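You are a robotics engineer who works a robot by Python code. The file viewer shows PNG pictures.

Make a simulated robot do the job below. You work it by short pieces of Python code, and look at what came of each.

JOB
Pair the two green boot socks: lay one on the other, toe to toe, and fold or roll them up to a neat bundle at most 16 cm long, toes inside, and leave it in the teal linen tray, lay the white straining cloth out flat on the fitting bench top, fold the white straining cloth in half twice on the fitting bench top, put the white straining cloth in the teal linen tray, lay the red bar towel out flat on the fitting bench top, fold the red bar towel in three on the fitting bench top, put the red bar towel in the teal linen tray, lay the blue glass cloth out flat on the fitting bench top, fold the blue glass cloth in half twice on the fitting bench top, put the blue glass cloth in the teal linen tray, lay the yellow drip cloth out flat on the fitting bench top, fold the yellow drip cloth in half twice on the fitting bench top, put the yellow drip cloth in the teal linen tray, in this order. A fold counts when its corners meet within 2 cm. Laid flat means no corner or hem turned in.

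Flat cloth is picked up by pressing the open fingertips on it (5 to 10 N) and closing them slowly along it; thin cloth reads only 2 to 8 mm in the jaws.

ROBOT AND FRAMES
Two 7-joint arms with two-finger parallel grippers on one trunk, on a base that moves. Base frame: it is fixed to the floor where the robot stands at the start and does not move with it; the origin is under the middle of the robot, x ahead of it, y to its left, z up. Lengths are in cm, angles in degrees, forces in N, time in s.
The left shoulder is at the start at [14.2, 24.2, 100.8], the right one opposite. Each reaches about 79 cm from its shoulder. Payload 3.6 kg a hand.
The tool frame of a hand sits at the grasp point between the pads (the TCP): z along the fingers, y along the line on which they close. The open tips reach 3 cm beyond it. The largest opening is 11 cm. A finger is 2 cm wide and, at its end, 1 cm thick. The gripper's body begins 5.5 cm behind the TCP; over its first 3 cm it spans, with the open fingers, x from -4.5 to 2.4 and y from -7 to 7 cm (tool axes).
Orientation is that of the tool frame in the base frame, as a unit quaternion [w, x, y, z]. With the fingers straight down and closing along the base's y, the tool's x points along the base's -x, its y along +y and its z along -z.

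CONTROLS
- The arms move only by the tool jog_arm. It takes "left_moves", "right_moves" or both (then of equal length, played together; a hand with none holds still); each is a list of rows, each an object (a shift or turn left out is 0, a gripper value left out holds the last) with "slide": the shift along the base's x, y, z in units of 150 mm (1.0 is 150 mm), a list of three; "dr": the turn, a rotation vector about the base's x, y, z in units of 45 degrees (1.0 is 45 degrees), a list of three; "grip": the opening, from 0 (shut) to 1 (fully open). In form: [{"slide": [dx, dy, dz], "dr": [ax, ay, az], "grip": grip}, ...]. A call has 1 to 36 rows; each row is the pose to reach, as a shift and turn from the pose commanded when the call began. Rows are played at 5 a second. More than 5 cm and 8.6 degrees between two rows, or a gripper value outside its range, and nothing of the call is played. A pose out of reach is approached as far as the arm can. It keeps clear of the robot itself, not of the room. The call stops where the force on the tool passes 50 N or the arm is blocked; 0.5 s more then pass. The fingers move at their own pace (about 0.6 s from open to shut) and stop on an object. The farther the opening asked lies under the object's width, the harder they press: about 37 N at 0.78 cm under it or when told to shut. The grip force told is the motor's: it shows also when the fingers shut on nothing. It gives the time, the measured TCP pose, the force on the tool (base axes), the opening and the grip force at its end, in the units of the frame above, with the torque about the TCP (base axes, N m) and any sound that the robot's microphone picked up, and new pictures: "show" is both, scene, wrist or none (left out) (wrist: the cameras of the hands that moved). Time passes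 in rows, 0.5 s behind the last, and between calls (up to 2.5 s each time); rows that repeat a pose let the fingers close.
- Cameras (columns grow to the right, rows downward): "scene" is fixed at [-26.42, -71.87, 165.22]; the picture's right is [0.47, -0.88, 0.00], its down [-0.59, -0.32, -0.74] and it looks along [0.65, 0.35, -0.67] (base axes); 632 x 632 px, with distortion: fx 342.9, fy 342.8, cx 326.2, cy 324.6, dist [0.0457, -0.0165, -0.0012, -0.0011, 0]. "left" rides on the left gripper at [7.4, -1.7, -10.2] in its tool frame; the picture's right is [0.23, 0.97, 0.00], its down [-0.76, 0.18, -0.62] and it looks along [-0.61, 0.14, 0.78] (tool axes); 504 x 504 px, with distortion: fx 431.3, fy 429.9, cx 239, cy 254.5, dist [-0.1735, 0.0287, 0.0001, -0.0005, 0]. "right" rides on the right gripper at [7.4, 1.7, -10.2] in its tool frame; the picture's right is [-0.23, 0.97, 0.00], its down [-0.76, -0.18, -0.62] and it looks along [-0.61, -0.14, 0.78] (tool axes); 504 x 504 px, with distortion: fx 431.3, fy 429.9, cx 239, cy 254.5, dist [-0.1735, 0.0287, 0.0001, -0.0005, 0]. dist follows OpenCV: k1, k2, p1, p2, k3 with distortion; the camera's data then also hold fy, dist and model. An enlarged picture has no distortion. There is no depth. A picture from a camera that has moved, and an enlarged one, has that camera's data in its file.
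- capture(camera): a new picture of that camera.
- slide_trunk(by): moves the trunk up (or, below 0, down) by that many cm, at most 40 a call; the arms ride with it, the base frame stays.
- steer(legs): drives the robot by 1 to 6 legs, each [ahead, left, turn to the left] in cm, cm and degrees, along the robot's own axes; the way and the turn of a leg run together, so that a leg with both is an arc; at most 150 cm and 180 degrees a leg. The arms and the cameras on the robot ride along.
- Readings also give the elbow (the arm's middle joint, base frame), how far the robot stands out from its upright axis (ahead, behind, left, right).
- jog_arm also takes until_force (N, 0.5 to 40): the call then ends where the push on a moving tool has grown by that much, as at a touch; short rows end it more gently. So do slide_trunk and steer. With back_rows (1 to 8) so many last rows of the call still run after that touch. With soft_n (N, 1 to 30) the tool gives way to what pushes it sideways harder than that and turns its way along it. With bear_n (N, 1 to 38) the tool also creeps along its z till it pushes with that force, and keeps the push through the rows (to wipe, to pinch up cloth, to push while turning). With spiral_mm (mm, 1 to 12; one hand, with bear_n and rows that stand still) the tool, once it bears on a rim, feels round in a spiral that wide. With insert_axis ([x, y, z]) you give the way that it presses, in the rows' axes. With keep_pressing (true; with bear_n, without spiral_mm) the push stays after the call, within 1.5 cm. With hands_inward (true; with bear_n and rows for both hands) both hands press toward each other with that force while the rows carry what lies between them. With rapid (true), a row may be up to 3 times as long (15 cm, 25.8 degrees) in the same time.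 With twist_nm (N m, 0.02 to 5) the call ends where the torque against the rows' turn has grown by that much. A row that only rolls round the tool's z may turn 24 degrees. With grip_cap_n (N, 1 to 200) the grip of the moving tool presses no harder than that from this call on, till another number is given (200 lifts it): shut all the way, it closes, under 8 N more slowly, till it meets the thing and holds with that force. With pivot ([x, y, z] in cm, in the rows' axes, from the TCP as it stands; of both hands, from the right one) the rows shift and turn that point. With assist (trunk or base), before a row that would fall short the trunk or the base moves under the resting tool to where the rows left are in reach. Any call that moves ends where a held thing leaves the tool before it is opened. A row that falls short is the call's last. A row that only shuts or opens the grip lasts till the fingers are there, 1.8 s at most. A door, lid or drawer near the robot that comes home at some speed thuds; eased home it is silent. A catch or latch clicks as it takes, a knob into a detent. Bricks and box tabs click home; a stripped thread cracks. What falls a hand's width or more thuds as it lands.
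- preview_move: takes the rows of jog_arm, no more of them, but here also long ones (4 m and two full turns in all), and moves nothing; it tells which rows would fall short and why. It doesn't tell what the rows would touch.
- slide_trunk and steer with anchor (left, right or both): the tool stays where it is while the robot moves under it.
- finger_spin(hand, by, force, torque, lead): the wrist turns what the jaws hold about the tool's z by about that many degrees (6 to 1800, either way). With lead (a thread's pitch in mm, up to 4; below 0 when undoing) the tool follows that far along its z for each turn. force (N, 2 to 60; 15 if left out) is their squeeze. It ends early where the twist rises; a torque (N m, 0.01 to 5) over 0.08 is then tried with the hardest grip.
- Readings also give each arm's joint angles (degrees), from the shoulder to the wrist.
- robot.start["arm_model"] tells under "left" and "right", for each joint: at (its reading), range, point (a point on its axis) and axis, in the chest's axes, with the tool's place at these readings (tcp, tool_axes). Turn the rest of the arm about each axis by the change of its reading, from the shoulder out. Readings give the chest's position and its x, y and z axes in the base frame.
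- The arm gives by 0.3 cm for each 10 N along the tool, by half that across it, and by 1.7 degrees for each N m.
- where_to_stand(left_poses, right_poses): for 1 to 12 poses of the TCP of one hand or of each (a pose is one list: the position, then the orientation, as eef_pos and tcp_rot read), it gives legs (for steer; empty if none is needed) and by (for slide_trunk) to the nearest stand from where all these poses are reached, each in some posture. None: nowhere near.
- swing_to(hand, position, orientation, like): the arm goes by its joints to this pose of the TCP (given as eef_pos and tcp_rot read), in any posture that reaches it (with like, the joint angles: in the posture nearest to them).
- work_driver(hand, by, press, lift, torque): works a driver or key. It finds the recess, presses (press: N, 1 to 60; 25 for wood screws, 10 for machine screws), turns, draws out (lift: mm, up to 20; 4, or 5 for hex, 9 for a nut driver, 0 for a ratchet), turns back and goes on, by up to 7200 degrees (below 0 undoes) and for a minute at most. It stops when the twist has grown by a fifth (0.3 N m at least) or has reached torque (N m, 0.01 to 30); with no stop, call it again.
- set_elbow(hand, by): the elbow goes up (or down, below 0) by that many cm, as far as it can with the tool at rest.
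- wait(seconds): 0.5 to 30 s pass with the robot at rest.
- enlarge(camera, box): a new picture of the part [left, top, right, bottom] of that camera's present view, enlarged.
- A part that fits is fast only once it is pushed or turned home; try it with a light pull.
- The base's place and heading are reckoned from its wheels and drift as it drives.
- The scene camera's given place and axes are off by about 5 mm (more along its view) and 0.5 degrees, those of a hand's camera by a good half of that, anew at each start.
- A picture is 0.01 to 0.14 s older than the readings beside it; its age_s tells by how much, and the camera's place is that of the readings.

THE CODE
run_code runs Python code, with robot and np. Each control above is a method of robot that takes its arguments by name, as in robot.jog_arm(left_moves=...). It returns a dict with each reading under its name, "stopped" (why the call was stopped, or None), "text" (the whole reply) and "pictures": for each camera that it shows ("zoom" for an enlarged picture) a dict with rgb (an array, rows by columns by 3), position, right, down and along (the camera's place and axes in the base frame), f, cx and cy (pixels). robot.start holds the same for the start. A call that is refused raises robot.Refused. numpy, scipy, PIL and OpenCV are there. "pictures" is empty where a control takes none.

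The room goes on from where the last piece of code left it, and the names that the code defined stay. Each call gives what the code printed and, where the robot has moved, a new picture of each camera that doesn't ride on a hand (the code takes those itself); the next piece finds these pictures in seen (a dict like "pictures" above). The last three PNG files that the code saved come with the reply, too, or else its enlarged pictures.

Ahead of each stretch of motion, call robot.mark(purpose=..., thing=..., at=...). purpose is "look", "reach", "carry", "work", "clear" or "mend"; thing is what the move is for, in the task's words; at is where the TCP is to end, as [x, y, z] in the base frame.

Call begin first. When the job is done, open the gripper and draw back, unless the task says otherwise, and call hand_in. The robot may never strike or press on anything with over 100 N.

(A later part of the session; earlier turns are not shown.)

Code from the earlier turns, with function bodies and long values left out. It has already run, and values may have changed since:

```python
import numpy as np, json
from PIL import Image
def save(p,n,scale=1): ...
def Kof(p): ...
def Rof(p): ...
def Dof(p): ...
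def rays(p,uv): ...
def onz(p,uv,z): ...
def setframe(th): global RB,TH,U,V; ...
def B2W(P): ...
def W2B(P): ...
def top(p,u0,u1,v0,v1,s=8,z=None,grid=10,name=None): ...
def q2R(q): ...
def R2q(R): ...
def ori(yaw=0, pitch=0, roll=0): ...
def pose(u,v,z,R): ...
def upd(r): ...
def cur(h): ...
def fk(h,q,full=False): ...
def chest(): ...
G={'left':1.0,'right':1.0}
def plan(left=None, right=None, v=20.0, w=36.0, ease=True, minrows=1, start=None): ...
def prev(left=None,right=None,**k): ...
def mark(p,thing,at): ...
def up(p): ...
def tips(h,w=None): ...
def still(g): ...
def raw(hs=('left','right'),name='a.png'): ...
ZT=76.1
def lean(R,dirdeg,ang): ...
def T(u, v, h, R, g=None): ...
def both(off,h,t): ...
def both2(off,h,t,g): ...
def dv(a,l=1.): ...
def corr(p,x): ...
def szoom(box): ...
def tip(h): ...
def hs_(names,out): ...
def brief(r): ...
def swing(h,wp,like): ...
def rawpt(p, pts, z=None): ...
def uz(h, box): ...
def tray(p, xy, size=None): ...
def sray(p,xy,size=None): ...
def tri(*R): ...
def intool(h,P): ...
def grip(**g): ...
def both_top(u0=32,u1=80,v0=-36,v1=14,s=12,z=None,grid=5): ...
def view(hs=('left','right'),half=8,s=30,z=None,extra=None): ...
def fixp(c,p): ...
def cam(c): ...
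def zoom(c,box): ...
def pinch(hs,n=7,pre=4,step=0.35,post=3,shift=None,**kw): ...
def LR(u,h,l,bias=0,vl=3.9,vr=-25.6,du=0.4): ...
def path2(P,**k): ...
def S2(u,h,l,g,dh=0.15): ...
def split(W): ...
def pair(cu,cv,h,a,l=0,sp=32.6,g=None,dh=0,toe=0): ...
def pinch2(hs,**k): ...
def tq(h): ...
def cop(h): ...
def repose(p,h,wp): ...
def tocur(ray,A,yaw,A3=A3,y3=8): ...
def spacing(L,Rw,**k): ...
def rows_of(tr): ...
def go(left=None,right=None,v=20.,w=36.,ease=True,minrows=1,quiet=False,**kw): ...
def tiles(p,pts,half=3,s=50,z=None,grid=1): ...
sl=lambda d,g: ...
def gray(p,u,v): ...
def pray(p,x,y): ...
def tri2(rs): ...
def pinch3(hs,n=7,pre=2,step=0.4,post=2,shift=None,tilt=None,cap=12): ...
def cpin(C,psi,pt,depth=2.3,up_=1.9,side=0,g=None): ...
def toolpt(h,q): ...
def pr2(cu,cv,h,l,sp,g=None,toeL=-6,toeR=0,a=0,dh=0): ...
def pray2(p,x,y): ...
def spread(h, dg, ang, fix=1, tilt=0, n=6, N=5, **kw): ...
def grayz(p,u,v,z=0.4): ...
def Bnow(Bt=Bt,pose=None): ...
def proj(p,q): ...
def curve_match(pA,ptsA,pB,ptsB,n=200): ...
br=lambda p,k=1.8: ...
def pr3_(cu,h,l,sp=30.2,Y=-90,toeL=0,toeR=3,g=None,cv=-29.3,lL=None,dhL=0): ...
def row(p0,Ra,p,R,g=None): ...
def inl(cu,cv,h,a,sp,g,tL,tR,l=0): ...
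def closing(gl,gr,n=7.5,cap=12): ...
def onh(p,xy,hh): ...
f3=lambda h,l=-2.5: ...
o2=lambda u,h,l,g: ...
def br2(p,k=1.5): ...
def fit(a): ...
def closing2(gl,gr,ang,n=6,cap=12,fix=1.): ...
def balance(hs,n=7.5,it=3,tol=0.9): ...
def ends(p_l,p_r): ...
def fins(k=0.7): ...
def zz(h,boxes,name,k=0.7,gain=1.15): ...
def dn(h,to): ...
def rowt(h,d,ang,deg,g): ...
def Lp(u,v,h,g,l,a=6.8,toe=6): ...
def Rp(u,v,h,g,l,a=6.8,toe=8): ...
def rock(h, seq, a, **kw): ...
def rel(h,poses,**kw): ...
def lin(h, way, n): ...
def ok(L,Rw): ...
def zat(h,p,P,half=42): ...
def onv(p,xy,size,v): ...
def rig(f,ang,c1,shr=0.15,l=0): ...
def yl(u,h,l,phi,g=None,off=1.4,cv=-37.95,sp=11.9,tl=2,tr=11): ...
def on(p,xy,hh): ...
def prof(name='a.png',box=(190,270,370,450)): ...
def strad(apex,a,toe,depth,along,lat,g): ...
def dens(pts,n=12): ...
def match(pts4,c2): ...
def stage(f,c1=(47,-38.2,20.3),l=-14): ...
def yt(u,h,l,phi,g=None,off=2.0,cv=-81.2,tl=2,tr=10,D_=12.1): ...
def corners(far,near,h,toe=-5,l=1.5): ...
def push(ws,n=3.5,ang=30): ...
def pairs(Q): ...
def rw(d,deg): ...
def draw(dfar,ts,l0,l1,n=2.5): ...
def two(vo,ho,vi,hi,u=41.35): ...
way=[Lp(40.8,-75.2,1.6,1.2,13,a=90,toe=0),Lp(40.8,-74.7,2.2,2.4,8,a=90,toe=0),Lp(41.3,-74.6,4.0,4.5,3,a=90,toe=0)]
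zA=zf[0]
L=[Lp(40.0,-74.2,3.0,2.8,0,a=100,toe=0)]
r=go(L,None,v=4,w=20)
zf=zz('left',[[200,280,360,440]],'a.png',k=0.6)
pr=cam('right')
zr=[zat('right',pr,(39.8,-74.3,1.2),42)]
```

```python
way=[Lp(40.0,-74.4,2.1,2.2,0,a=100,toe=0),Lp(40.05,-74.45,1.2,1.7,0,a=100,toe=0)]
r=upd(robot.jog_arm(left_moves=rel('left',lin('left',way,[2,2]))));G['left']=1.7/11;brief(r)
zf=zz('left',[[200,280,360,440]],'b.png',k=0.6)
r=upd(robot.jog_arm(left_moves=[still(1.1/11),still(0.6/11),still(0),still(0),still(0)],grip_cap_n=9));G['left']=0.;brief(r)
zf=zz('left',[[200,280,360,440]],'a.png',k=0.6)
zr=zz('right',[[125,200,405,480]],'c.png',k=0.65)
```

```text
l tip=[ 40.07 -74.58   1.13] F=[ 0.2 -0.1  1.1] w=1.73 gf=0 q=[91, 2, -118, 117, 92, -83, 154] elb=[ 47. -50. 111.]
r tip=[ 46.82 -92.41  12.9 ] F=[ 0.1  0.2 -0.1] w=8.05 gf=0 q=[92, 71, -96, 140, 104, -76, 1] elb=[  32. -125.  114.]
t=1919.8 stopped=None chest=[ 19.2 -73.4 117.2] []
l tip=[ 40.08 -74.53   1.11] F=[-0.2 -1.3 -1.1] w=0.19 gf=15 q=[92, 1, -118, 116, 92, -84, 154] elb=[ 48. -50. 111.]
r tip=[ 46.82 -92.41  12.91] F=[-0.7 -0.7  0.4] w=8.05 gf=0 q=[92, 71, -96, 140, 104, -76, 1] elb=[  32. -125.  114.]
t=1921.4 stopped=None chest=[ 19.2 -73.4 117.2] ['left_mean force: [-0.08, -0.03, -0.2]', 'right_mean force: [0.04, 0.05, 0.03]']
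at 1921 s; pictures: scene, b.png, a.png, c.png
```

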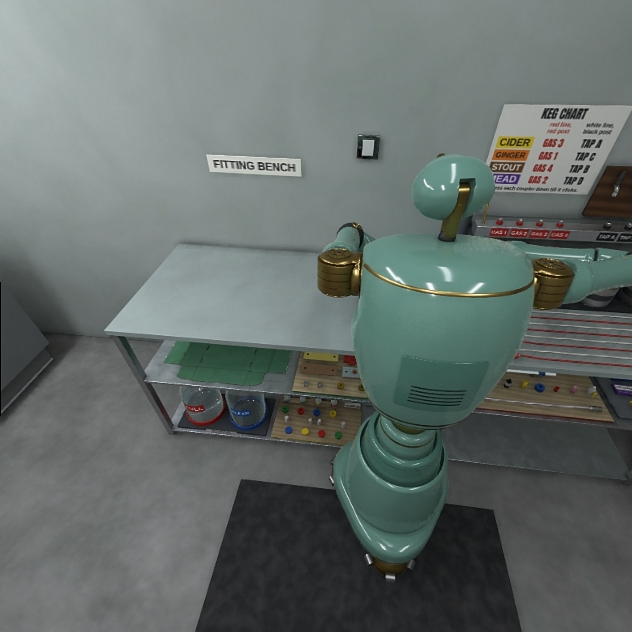

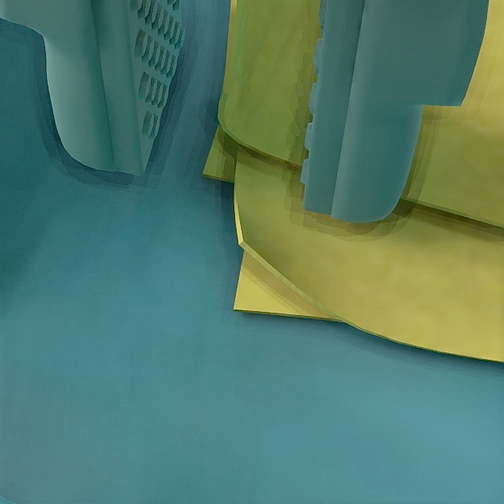

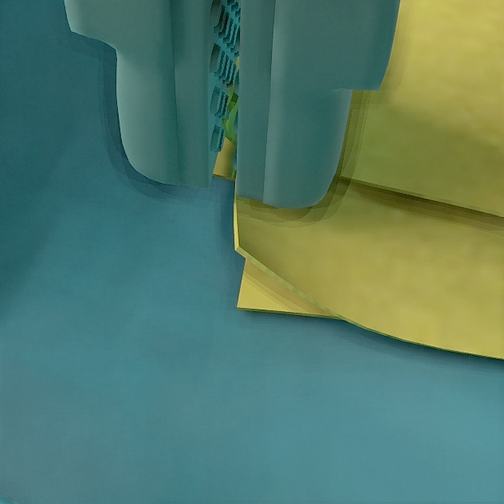

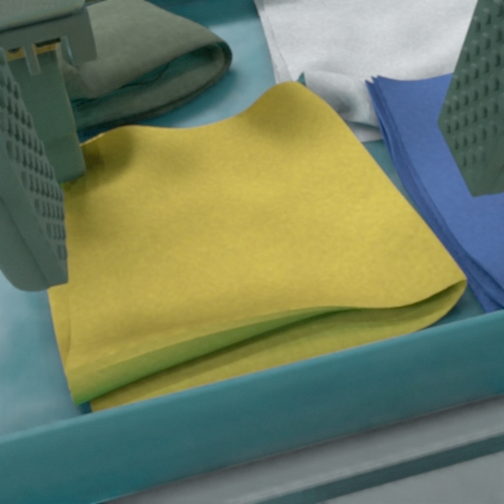

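```python
way=[Lp(39.97,-74.8,2.5,0,-6,a=100,toe=0),Lp(39.55,-75.85,4.6,0,-14,a=100,toe=0),Lp(39.0,-76.3,4.2,0,-18,a=100,toe=0)]
print(ok(way,None)[:100])
r=upd(robot.jog_arm(left_moves=rel('left',lin('left',way,[2,3,2]))));brief(r)
zr=zz('right',[[125,170,405,450]],'b.png',k=0.65)
way=[Lp(38.8,-75.95,2.7,0,-18,a=100,toe=0),Lp(38.95,-75.45,1.55,0,-18,a=100,toe=0)]
r=upd(robot.jog_arm(left_moves=rel('left',lin('left',way,[3,3]))));brief(r)
zf=zz('left',[[170,250,370,450]],'a.png',k=0.6)
zr=zz('right',[[125,200,405,480]],'c.png',k=0.65)
```

```text
left hand would fall short: row 2, 3, 4 (row 2: the arm would meet the robot's body; short by 0.7 cm
l tip=[ 39.84 -74.89   2.63] F=[0.  0.1 0.4] w=0.19 gf=15 q=[91, 6, -116, 122, 85, -82, 155] elb=[ 48. -48. 111.]
r tip=[ 46.83 -92.4   12.92] F=[-0.1 -0.2  0.1] w=8.05 gf=0 q=[92, 71, -96, 140, 104, -76, 1] elb=[  32. -125.  114.]
t=1923.0 stopped=None chest=[ 19.2 -73.4 117.2] ["left hand out of reach, approached as far as the arm can: row 3 (row 3: the arm would meet the robot's body; short by 0.7 cm and 2.0 degrees)"]
l tip=[ 39.85 -74.82   2.67] F=[-0.4  0.5 -0.5] w=0.19 gf=15 q=[91, 6, -116, 123, 85, -82, 155] elb=[ 48. -48. 111.]
r tip=[ 46.81 -92.4   12.92] F=[ 0.7 -0.4  0.2] w=8.05 gf=0 q=[92, 71, -96, 140, 104, -76, 1] elb=[  32. -125.  114.]
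t=1923.5 stopped=None chest=[ 19.2 -73.4 117.2] ["left hand out of reach, approached as far as the arm can: row 1 (row 1: the arm would meet the robot's body; short by 0.4 cm and 4.0 degrees)"]
at 1924 s; pictures: scene, b.png, a.png, c.png
```

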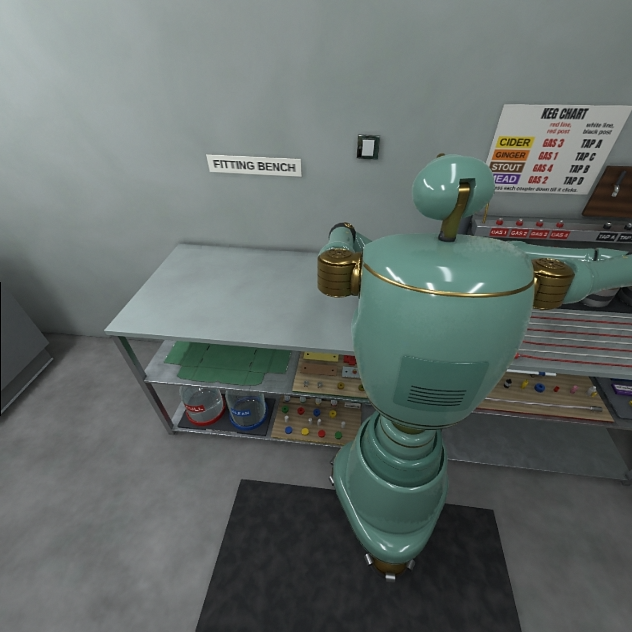

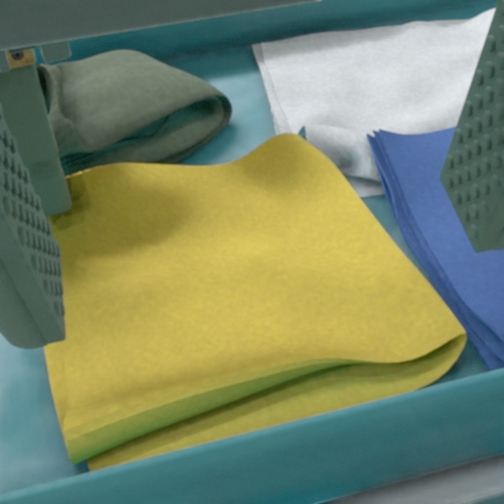

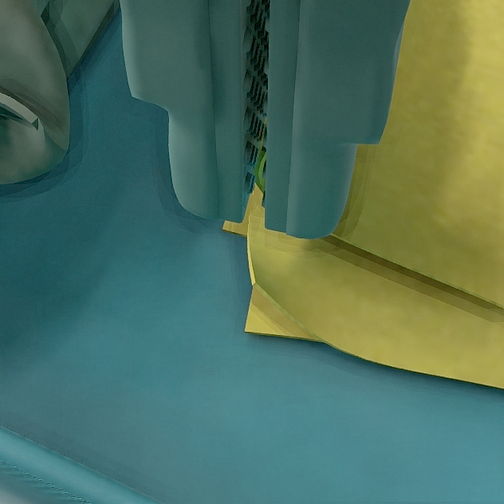

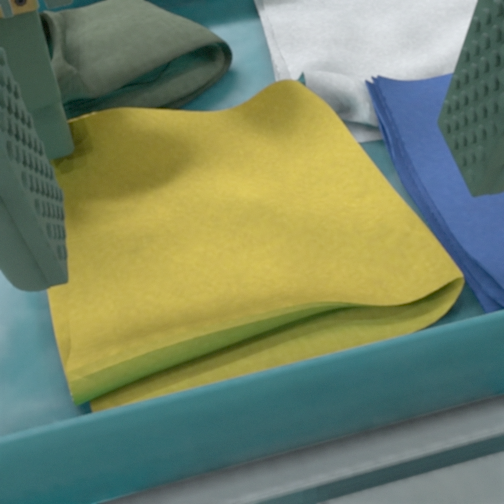

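```python
for toe in(-8,-12,-16):
    w1=[Lp(39.6,-75.7,4.4,0,-10,a=97,toe=toe),Lp(39.0,-76.3,4.2,0,-12,a=97,toe=toe)]
    w2=[Lp(38.8,-75.95,2.7,0,-12,a=97,toe=toe),Lp(38.95,-75.45,1.6,0,-12,a=97,toe=toe)]
    t=ok(w1+w2,None);print(toe,t[:150])
    if 'every' in t:break
if 'every' in t:
    r=upd(robot.jog_arm(left_moves=rel('left',lin('left',w1,[3,2]))));brief(r)
    zr=zz('right',[[125,170,405,450]],'b.png',k=0.65)
    r=upd(robot.jog_arm(left_moves=rel('left',lin('left',w2,[3,3]))));brief(r)
    zf=zz('left',[[170,250,370,450]],'a.png',k=0.6)
    zr=zz('right',[[125,200,405,480]],'c.png',k=0.65)
```

```text
-8 left hand would fall short: row 1, 2, 3 (row 1: the arm would meet the robot's body; short by 1.0 cm and 3.0 degrees; another posture of the arm reach
-12 left hand would fall short: row 1 (row 1: the arm would meet the robot's body; short by 1.0 cm and 3.0 degrees; another posture of the arm reaches the
-16 every row is in reach
l tip=[ 39.03 -76.21   4.39] F=[-0.1 -0.6 -0.5] w=0.19 gf=15 q=[88, 14, -109, 118, 98, -70, 128] elb=[ 47. -44. 109.]
r tip=[ 46.83 -92.4   12.92] F=[-0.6  0.4  0.5] w=8.05 gf=0 q=[92, 71, -96, 140, 104, -76, 1] elb=[  32. -125.  114.]
t=1925.2 stopped=None chest=[ 19.2 -73.4 117.2] []
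l tip=[ 38.96 -75.5    1.44] F=[-0.2 -0.3  1.3] w=0.19 gf=14 q=[84, 15, -111, 116, 94, -69, 126] elb=[ 46. -43. 108.]
r tip=[ 46.81 -92.4   12.92] F=[ 0.   0.1 -0.3] w=8.05 gf=0 q=[92, 71, -96, 140, 104, -76, 1] elb=[  32. -125.  114.]
t=1926.6 stopped=None chest=[ 19.2 -73.4 117.2] []
at 1927 s; pictures: scene, b.png, a.png, c.png
```

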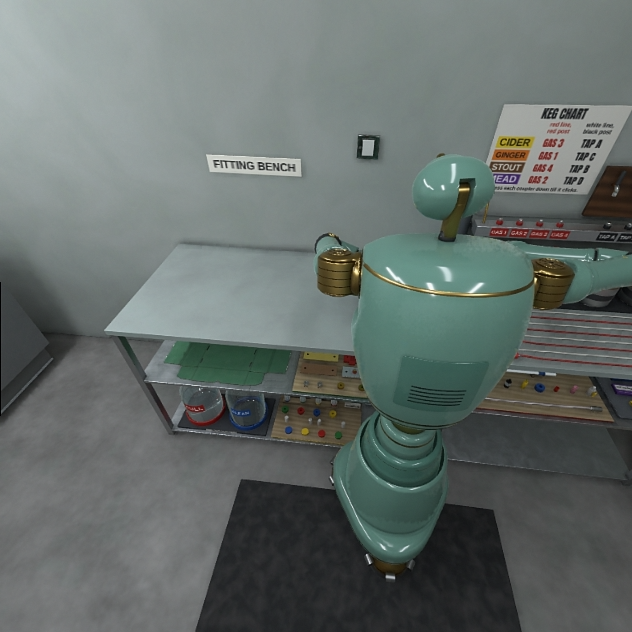

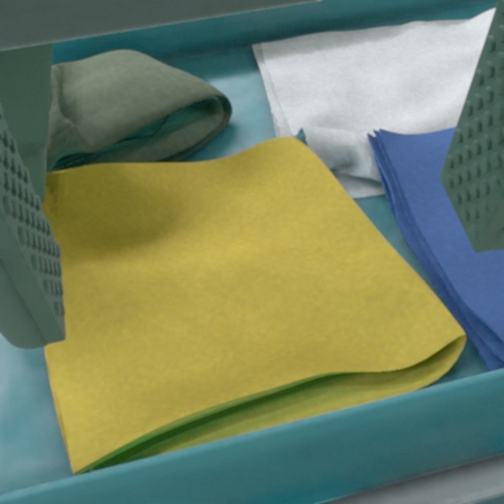

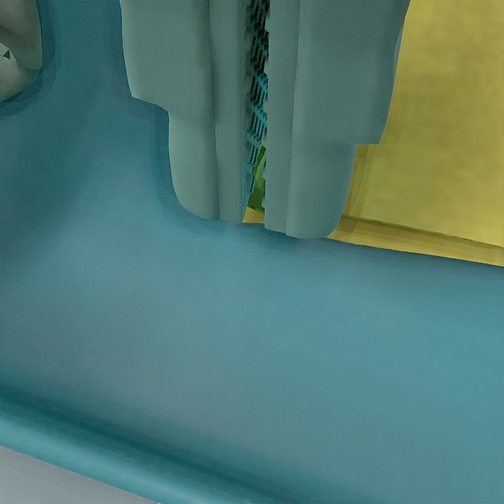

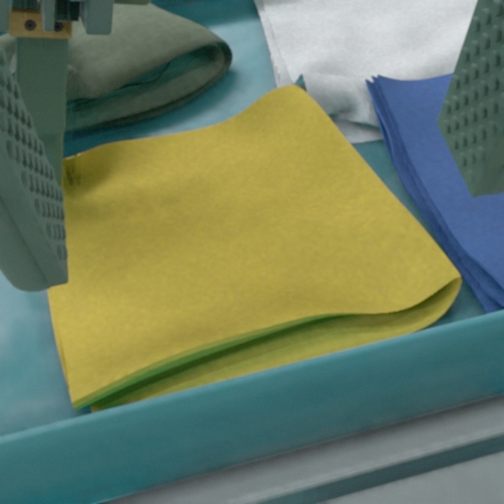

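```python
way=[Lp(38.98,-74.9,1.5,1.3,-10,a=97,toe=-16),Lp(39.0,-74.2,1.6,2.0,-6,a=97,toe=-16),Lp(39.2,-73.9,2.6,2.3,-4,a=96,toe=-15),Lp(39.8,-74.3,4.5,4.5,0,a=90,toe=-12)]
t=ok(way,None);print(t[:150])
if 'every' in t:
    mark('clear','yellow drip cloth',way[-1][0])
    r=upd(robot.jog_arm(left_moves=rel('left',lin('left',way,[3,2,2,3])),grip_cap_n=200));G['left']=4.5/11;brief(r)
    ps=view(('left',),half=6,s=42,z=ZT+0.7)
    zf=[zat('left',ps['left'],(39,-74.6,0.8),45)];Image.fromarray(np.clip((up(zf[0])/255)**0.6*1.15*255,0,255).astype(np.uint8)).save('a.png')
    zr=zz('right',[[125,200,405,480]],'c.png',k=0.65)
```

```text
every row is in reach
l tip=[ 39.78 -74.31   4.3 ] F=[-0.4  0.1  0.3] w=4.43 gf=0 q=[95, 5, -113, 114, 108, -80, 130] elb=[ 48. -48. 113.]
r tip=[ 46.82 -92.41  12.91] F=[0.8 0.1 0.4] w=8.05 gf=0 q=[92, 71, -96, 140, 104, -76, 1] elb=[  32. -125.  114.]
t=1929.0 stopped=None chest=[ 19.2 -73.4 117.2] []
at 1929 s; pictures: scene, b.png, a.png, c.png
```

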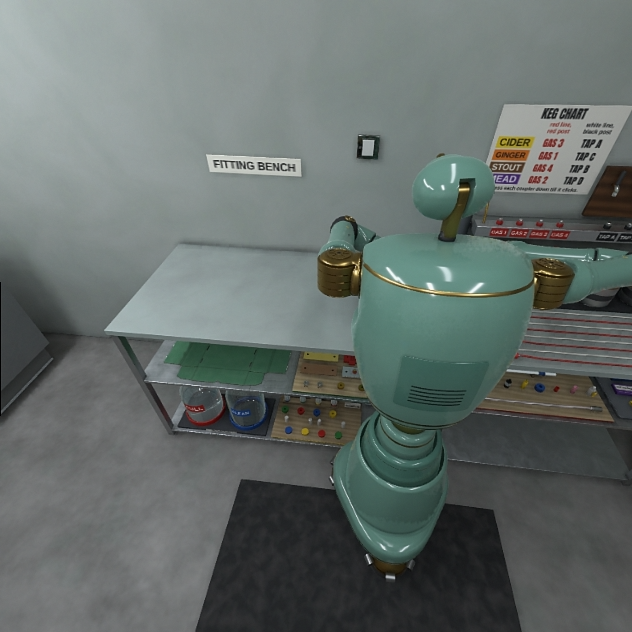

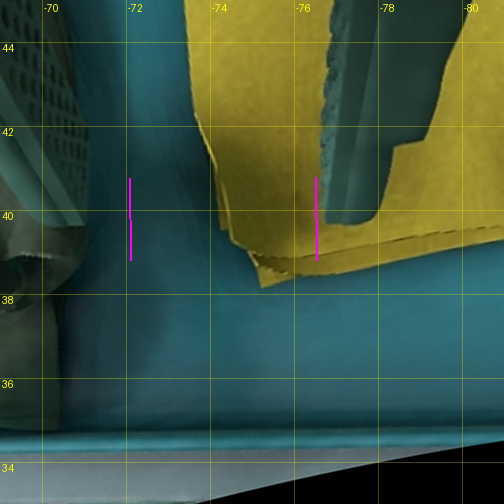

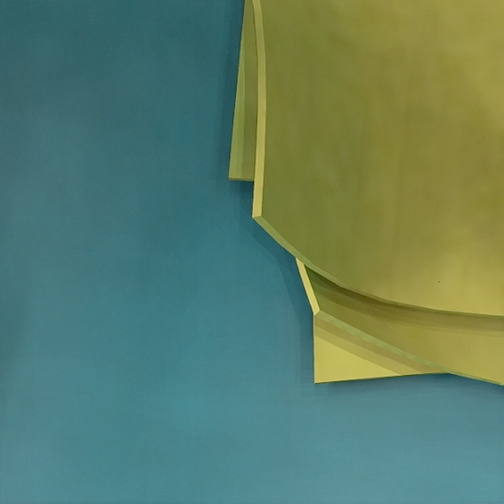

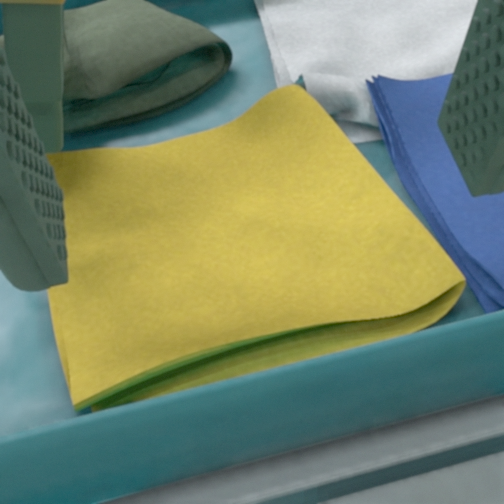

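```python
zA=zf[0]
L=[Lp(42,-74,8,6,0,a=55,toe=-4),Lp(45.5,-73.5,9.5,8.5,0,a=0,toe=10)]
t=ok(L,None);print(t[:150])
if 'every' in t:
    mark('clear','yellow drip cloth',L[-1][0])
    r=go(L,None,v=10,w=36)
    ps=both_top(34,62,-92,-64,s=19,grid=2,z=ZT+0.6)
    zf=[zat('left',ps['left'],(39,-74.6,0.8),42),zat('left',ps['left'],(53.5,-74,1.2),60)];Image.fromarray(np.clip((np.hstack([up(z) for z in zf])/255)**0.65*1.1*255,0,255).astype(np.uint8)).save('c.png')
```

```text
every row is in reach
l tip=[ 45.55 -73.59   9.61] F=[0.3 0.1 0.3] w=8.40 gf=0 q=[90, 19, -98, 124, 98, -91, 42] elb=[ 46. -41. 111.]
r tip=[ 46.81 -92.4   12.91] F=[0.3 0.2 0.6] w=8.05 gf=0 q=[92, 71, -96, 140, 104, -76, 1] elb=[  32. -125.  114.]
t=1932.6 stopped=None chest=[ 19.2 -73.4 117.2] []
at 1933 s; pictures: scene, a.png, b.png, c.png
```

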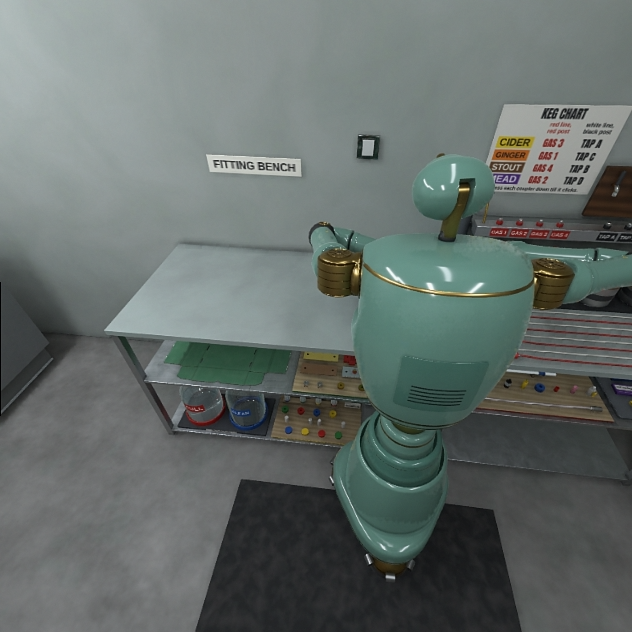

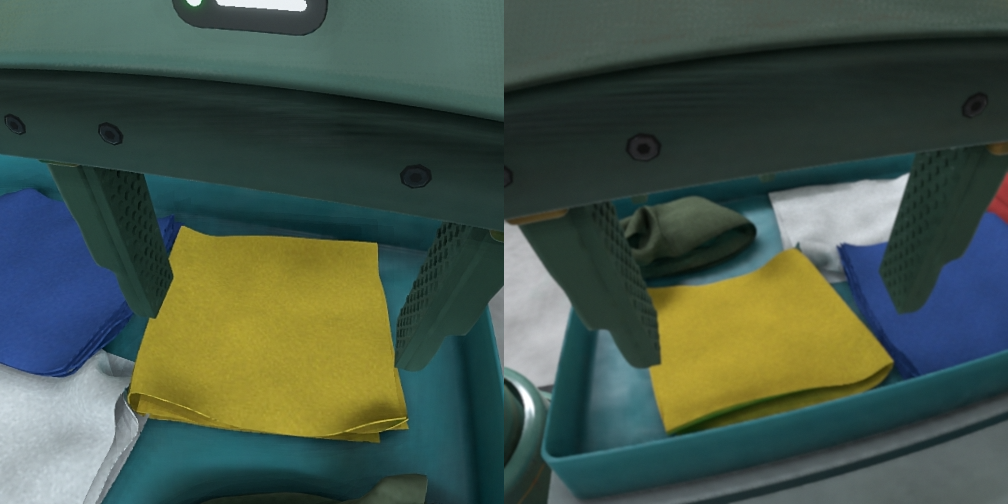

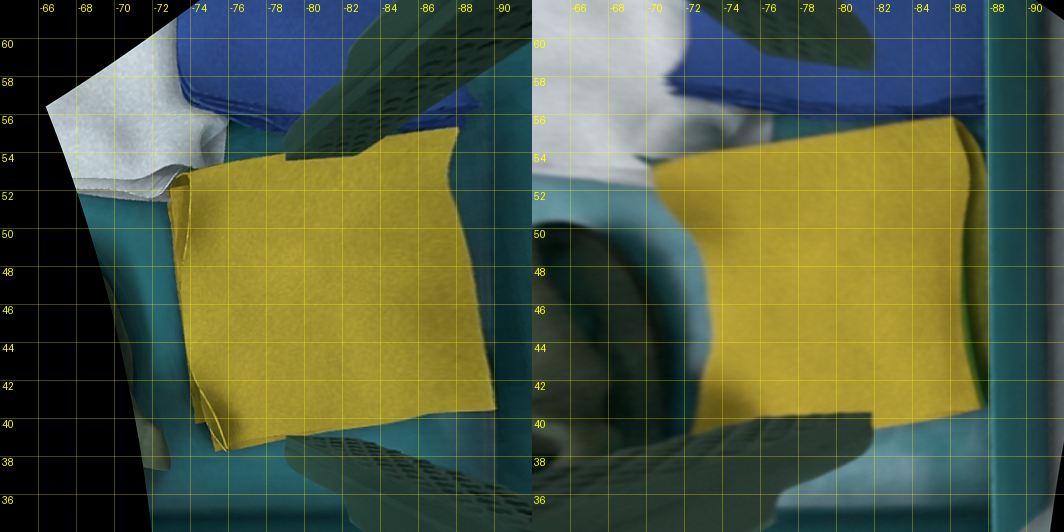

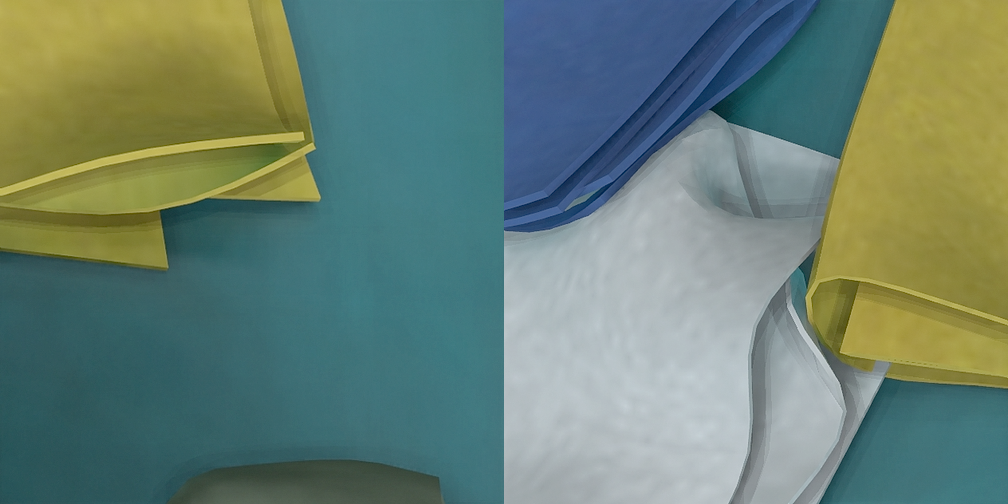

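```python
Q=[]
for nm,a,b in[('F1',(230,178),(168,268)),('F2',(315,382),(320,200)),('F3',(317,313),(314,147)),('F4',(257,217),(302,136))]:
    x,e=tri(tray(zA,a),tray(zf[0],b));Q.append(x);print(nm,x.round(2),e)
pairs(Q);print()
w1=zat('left',ps['left'],(53,-74.5,1.2),42);w2=zat('right',ps['right'],(53.3,-74.5,1.2),42)
Image.fromarray(np.clip((np.hstack([up(w1),up(w2)])/255)**0.9*1.1*255,0,255).astype(np.uint8)).save('a.png')
w3=zat('left',ps['left'],(40.5,-88.3,0.8),42);w4=zat('right',ps['right'],(40.5,-88.3,0.8),42)
Image.fromarray(np.clip((np.hstack([up(w3),up(w4)])/255)**0.65*1.1*255,0,255).astype(np.uint8)).save('b.png')
```

```text
F1 [ 39.63 -74.31   0.48] [0.07, 0.07]
F2 [ 38.21 -75.28   0.61] [0.06, 0.06]
F3 [ 38.53 -75.22   1.63] [0.07, 0.07]
F4 [ 38.9  -74.72   2.64] [0.09, 0.09]
F1-F2 1.73 (flat 1.72); F1-F3 1.84 (flat 1.43); F2-F3 1.07 (flat 0.33); F1-F4 2.31 (flat 0.83); F2-F4 2.21 (flat 0.90); F3-F4 1.18 (flat 0.63);
at 1933 s; pictures: a.png, b.png
```

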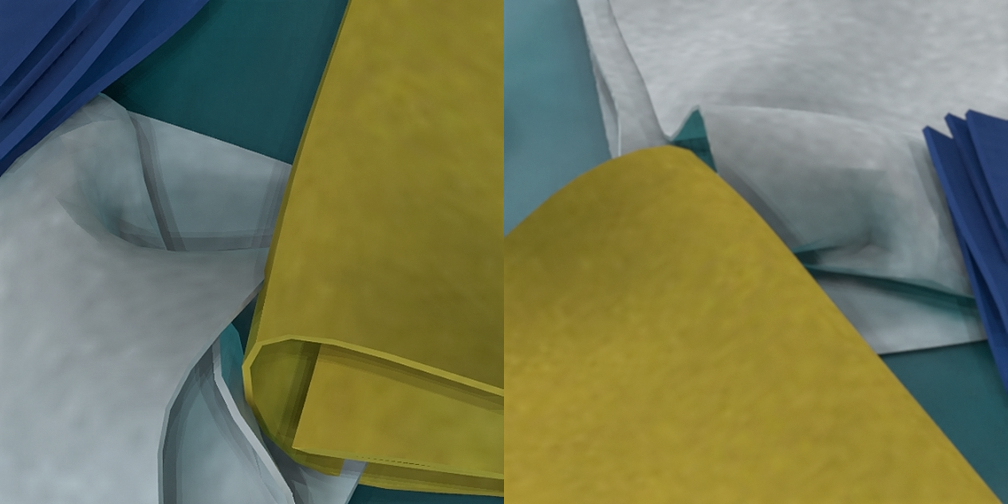

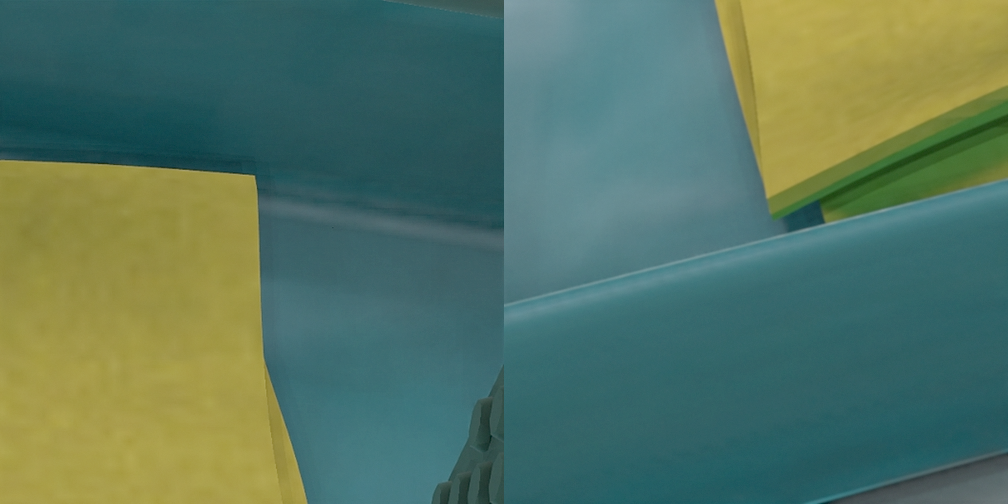

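```python
L=[Lp(42.5,-76.3,5.5,2.0,0,a=0,toe=4),Lp(40.5,-76.7,2.6,0.3,0,a=0,toe=0)]
W2=[Lp(40.1,-76.2,1.6,0.3,0,a=0,toe=0),Lp(39.7,-75.45,1.15,0.3,0,a=0,toe=0)]
t=ok(L+W2,None);print(t[:150])
if 'every' in t:
    mark('mend','yellow drip cloth',W2[-1][0])
    r=go(L,None,v=8,w=25,quiet=True)
    r=upd(robot.jog_arm(left_moves=rel('left',lin('left',W2,[3,3]))))
    r=upd(robot.jog_arm(left_moves=[still(G['left'])]*14,bear_n=4));brief(r)
    ps=view(('left',),half=6,s=42,z=ZT+0.6)
    zf=zz('left',[[200,270,380,450]],'a.png',k=0.6)
```

```text
every row is in reach
l tip=[ 39.57 -75.63   0.67] F=[-1.1 -0.6  3.6] w=0.20 gf=0 q=[83, 3, -112, 115, 92, -94, 55] elb=[ 46. -49. 106.]
r tip=[ 46.81 -92.41  12.92] F=[ 0.6 -0.   1.2] w=8.05 gf=0 q=[92, 71, -96, 140, 104, -76, 1] elb=[  32. -125.  114.]
t=1939.2 stopped=None chest=[ 19.2 -73.4 117.2] ['left_mean force: [-0.09, -0.21, 2.68]', 'right_mean force: [0.15, 0.04, -0.02]']
at 1939 s; pictures: scene, t.png, b.png, a.png
```

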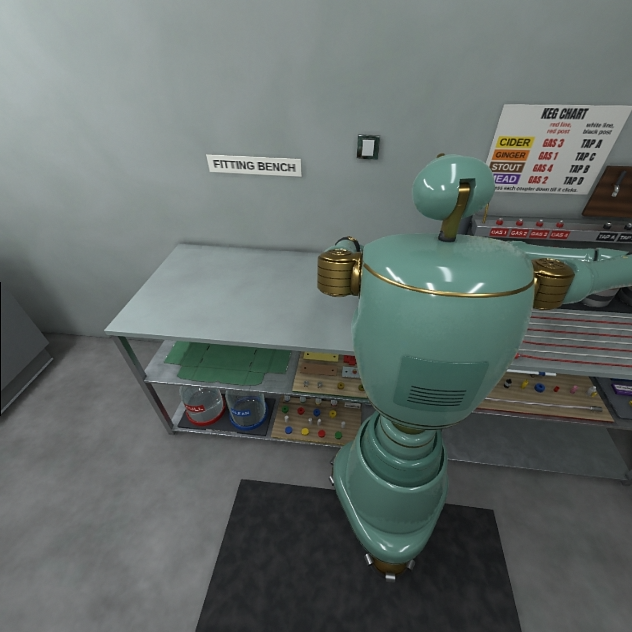

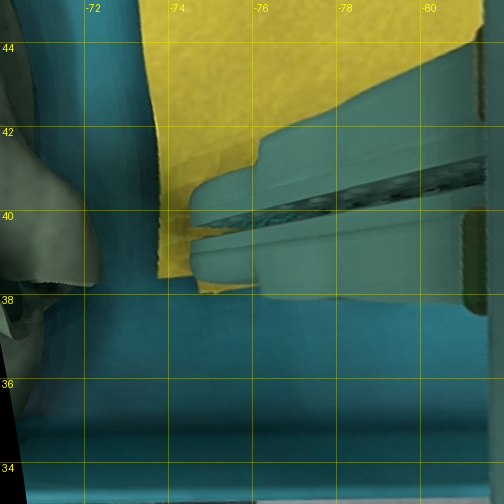

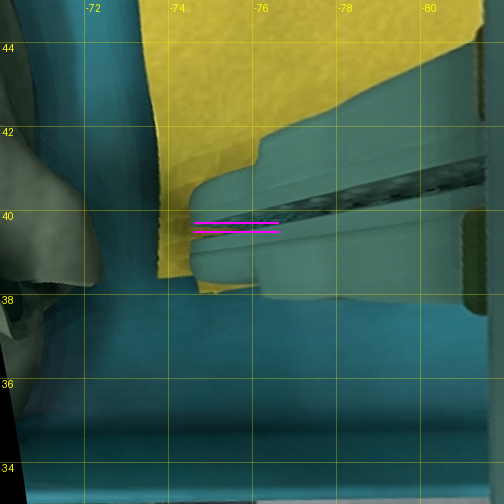

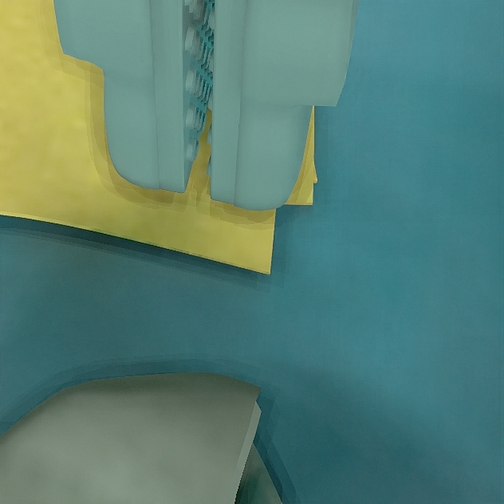

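```python
r=upd(robot.wait(seconds=5))
L=[Lp(39.6,-75.6,2.2,0.3,0,a=0,toe=0),Lp(40.2,-75.5,4.5,4,0,a=0,toe=2),Lp(41.5,-75,7.5,8,0,a=0,toe=6)]
t=ok(L,None);print(t[:150])
mark('clear','yellow drip cloth',L[-1][0])
r=go(L,None,v=7,w=25)
r=upd(robot.wait(seconds=2))
ps=both_top(34,62,-92,-64,s=19,grid=2,z=ZT+0.6)
zf=[zat('left',ps['left'],(39,-74.6,0.8),42),zat('right',ps['right'],(39,-74.6,0.8),42)];Image.fromarray(np.clip((np.hstack([up(z) for z in zf])/255)**0.65*1.1*255,0,255).astype(np.uint8)).save('c.png')
```

```text
every row is in reach
l tip=[ 41.47 -74.78   7.23] F=[-0.9  0.  -0.5] w=7.99 gf=0 q=[90, 10, -105, 124, 96, -92, 53] elb=[ 47. -46. 111.]
r tip=[ 46.82 -92.4   12.92] F=[-0.3  0.6  0.2] w=8.05 gf=0 q=[92, 71, -96, 140, 104, -76, 1] elb=[  32. -125.  114.]
t=1946.2 stopped=None chest=[ 19.2 -73.4 117.2] []
at 1948 s; pictures: scene, a.png, b.png, c.png
```

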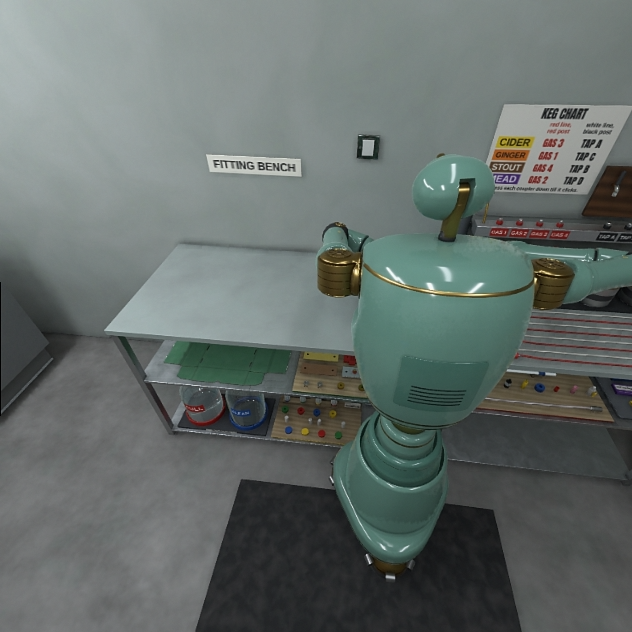

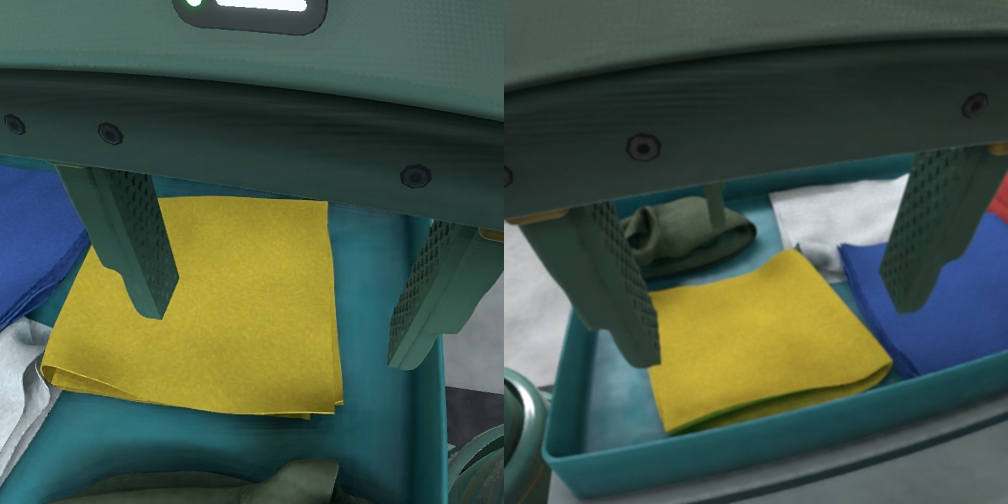

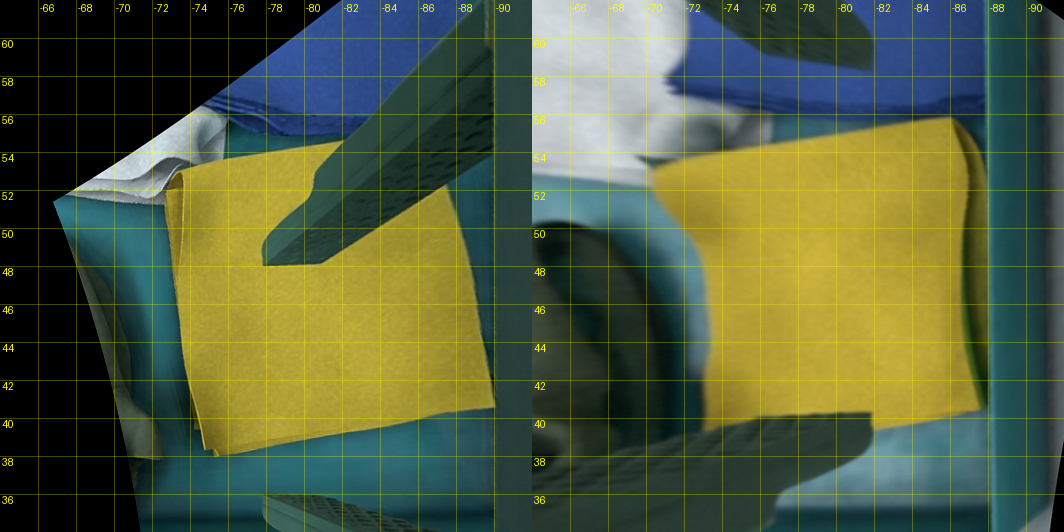

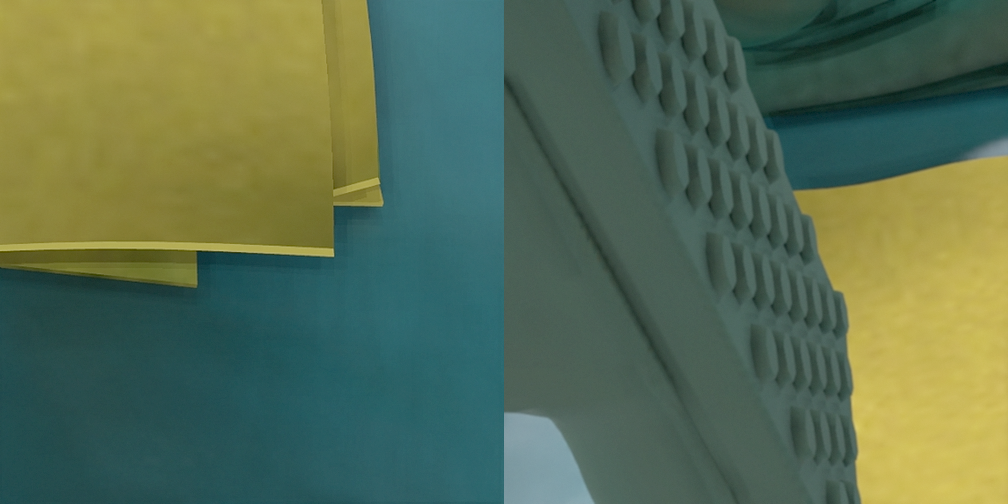

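```python
Rw=[Rp(43,-91,12.5,9,0,a=0,toe=16)]
t=ok(None,Rw);print(t[:150])
if 'every' in t:
    mark('look','yellow drip cloth',Rw[-1][0])
    r=go(None,Rw,v=8,w=25)
pr=cam('right');pl=cam('left')
zf=[zat('left',pl,(39,-74.6,0.8),42),zat('right',pr,(39,-74.6,0.8),42)];Image.fromarray(np.clip((np.hstack([up(z) for z in zf])/255)**0.65*1.1*255,0,255).astype(np.uint8)).save('c.png')
```

```text
every row is in reach
l tip=[ 41.49 -74.8    7.2 ] F=[-0.7  0.1  0.4] w=7.99 gf=0 q=[90, 10, -105, 124, 96, -92, 52] elb=[ 47. -45. 111.]
r tip=[ 43.37 -91.16  12.37] F=[ 0.7 -0.3  0.3] w=9.01 gf=0 q=[92, 68, -99, 146, 99, -80, 14] elb=[  33. -125.  114.]
t=1950.4 stopped=None chest=[ 19.2 -73.4 117.2] []
at 1950 s; pictures: scene, c.png
```

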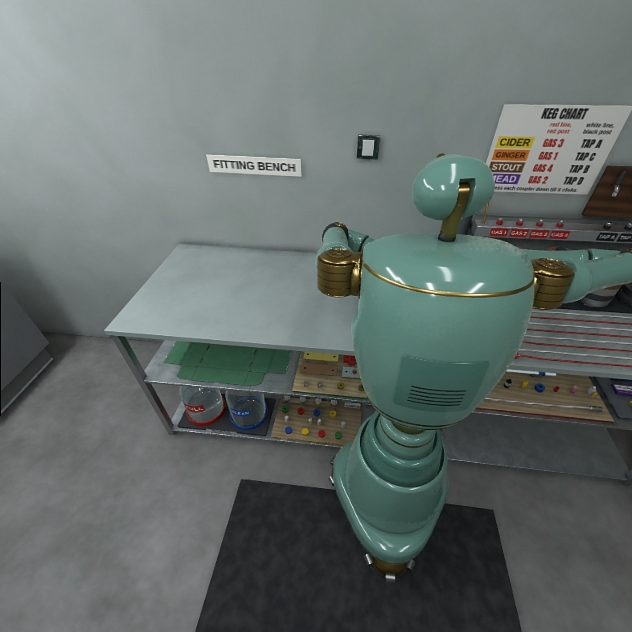

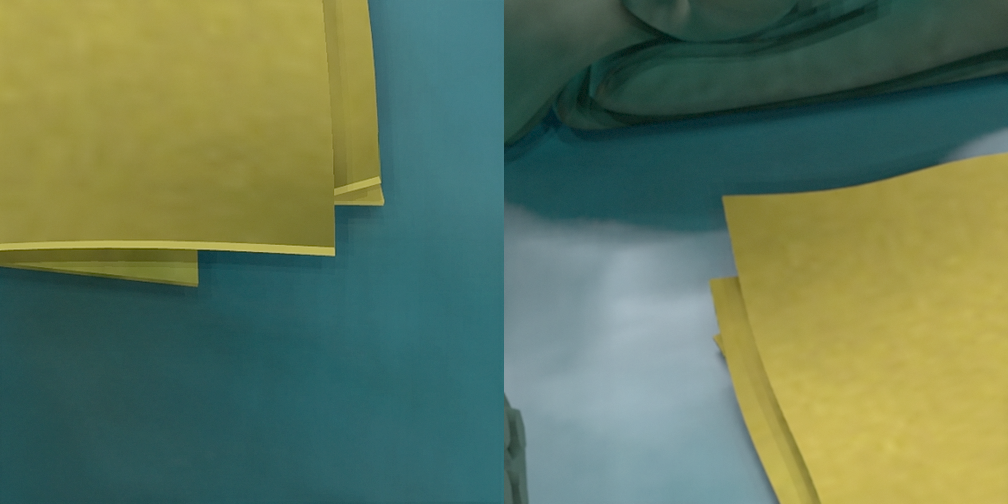

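```python
q4,e4=tri(tray(zf[0],(334,251)),tray(zf[1],(723-504,196)));q3,e3=tri(tray(zf[0],(380,180)),tray(zf[1],(711-504,280)));q2,e2=tri(tray(zf[0],(384,203)),tray(zf[1],(714-504,337)))
q1=on(zf[0],(198,285),q2[2]-0.06)
print(q1,q2.round(2),q3.round(2),q4.round(2),e2,e3,e4);pairs([q1,q2,q3,q4])
```

```text
[ 39.38 -74.43   0.23] [ 38.01 -75.47   0.29] [ 38.15 -75.26   1.11] [ 38.51 -74.3    1.71] [0.08, 0.08] [0.08, 0.08] [0.07, 0.07]
F1-F2 1.72 (flat 1.72); F1-F3 1.72 (flat 1.48); F2-F3 0.86 (flat 0.25); F1-F4 1.73 (flat 0.88); F2-F4 1.91 (flat 1.27); F3-F4 1.19 (flat 1.02);
at 1950 s; pictures: none, as the robot has not moved
```

```python
L=[Lp(39.6,-74.3,4.6,2.0,0,a=0,toe=-3),Lp(38.4,-73.95,2.6,0.3,0,a=0,toe=-8)]
W2=[Lp(38.35,-73.7,1.5,0.3,0,a=0,toe=-8),Lp(38.3,-73.35,0.95,0.3,0,a=0,toe=-8)]
t=ok(L+W2,None);print(t[:150])
if 'every' in t:
    mark('mend','yellow drip cloth',W2[-1][0])
    r=go(L,None,v=7,w=25,quiet=True)
    r=upd(robot.jog_arm(left_moves=rel('left',lin('left',W2,[3,3]))))
    r=upd(robot.jog_arm(left_moves=[still(G['left'])]*15,bear_n=3));brief(r)
    print([(W2B(t)-[0,0,ZT]).round(2) for t in tips('left')])
    pr=cam('right');z=zat('right',pr,(39,-74.6,0.8),42)
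    z2=uz('left',[200,250,380,430])
    Image.fromarray(np.clip((np.hstack([up(z2),up(z)])/255)**0.65*1.1*255,0,255).astype(np.uint8)).save('c.png')
```

```text
every row is in reach
l tip=[ 38.13 -73.24   0.59] F=[-0.5  0.1  3.2] w=0.28 gf=0 q=[86, -1, -116, 116, 98, -98, 61] elb=[ 47. -52. 108.]
r tip=[ 43.4  -91.19  12.36] F=[-0.2 -0.1  0.3] w=9.01 gf=0 q=[94, 68, -101, 146, 99, -80, 14] elb=[  33. -125.  114.]
t=1956.8 stopped=None chest=[ 19.1 -73.4 117.1] ['left_mean force: [0.17, -0.11, 2.15]', 'right_mean force: [0.07, 0.06, 0.13]']
[array([ 37.99, -74.23,   0.45]), array([ 37.99, -72.25,   0.72]), array([ 38.27, -74.23,   0.46]), array([ 38.27, -72.25,   0.72])]
at 1957 s; pictures: scene, c.png
```

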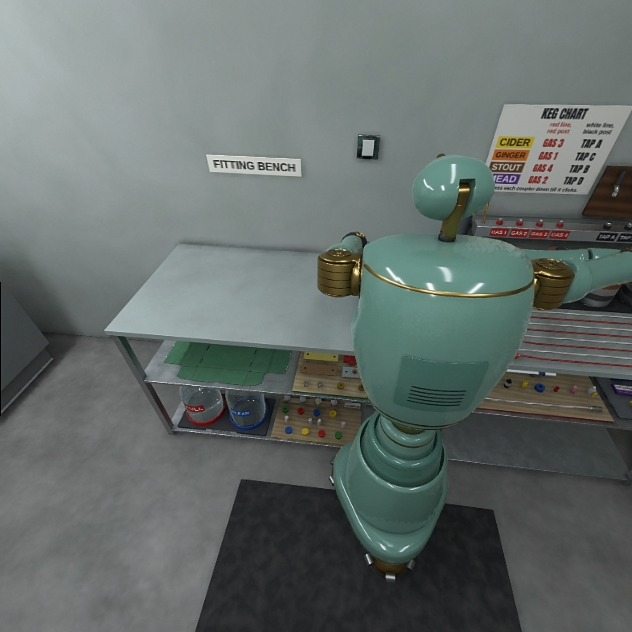

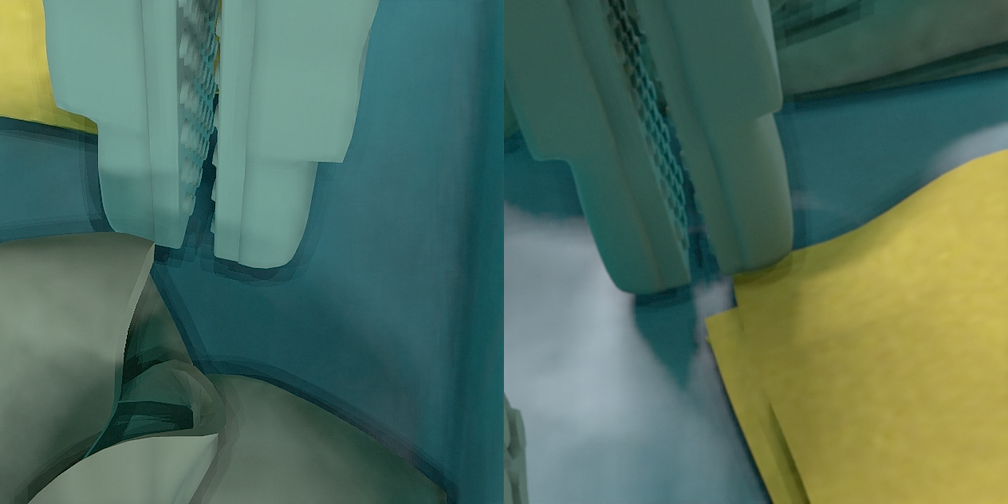

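```python
L=[Lp(38.15,-73.3,2.4,0.3,0,a=0,toe=-8),Lp(39.2,-74.3,5,4,0,a=0,toe=-2),Lp(41.5,-75,7.5,8,0,a=0,toe=6)]
t=ok(L,None);print(t[:150])
mark('clear','yellow drip cloth',L[-1][0])
r=go(L,None,v=7,w=25)
r=upd(robot.wait(seconds=1.5))
pr=cam('right');pl=cam('left')
zf=[zat('left',pl,(39,-74.6,0.8),42),zat('right',pr,(39,-74.6,0.8),42)];Image.fromarray(np.clip((np.hstack([up(z) for z in zf])/255)**0.65*1.1*255,0,255).astype(np.uint8)).save('c.png')
Image.fromarray(np.hstack([up(pl),up(pr)])).save('a.png')
```

```text
every row is in reach
l tip=[ 41.62 -75.03   7.46] F=[ 0.5 -0.6 -0.1] w=7.99 gf=0 q=[90, 10, -104, 123, 97, -92, 52] elb=[ 47. -46. 111.]
r tip=[ 43.41 -91.19  12.36] F=[-0.1  0.3 -0.2] w=9.01 gf=0 q=[94, 68, -101, 146, 99, -80, 14] elb=[  33. -125.  115.]
t=1958.7 stopped=None chest=[ 19.1 -73.4 117.1] []
at 1960 s; pictures: scene, c.png, a.png
```

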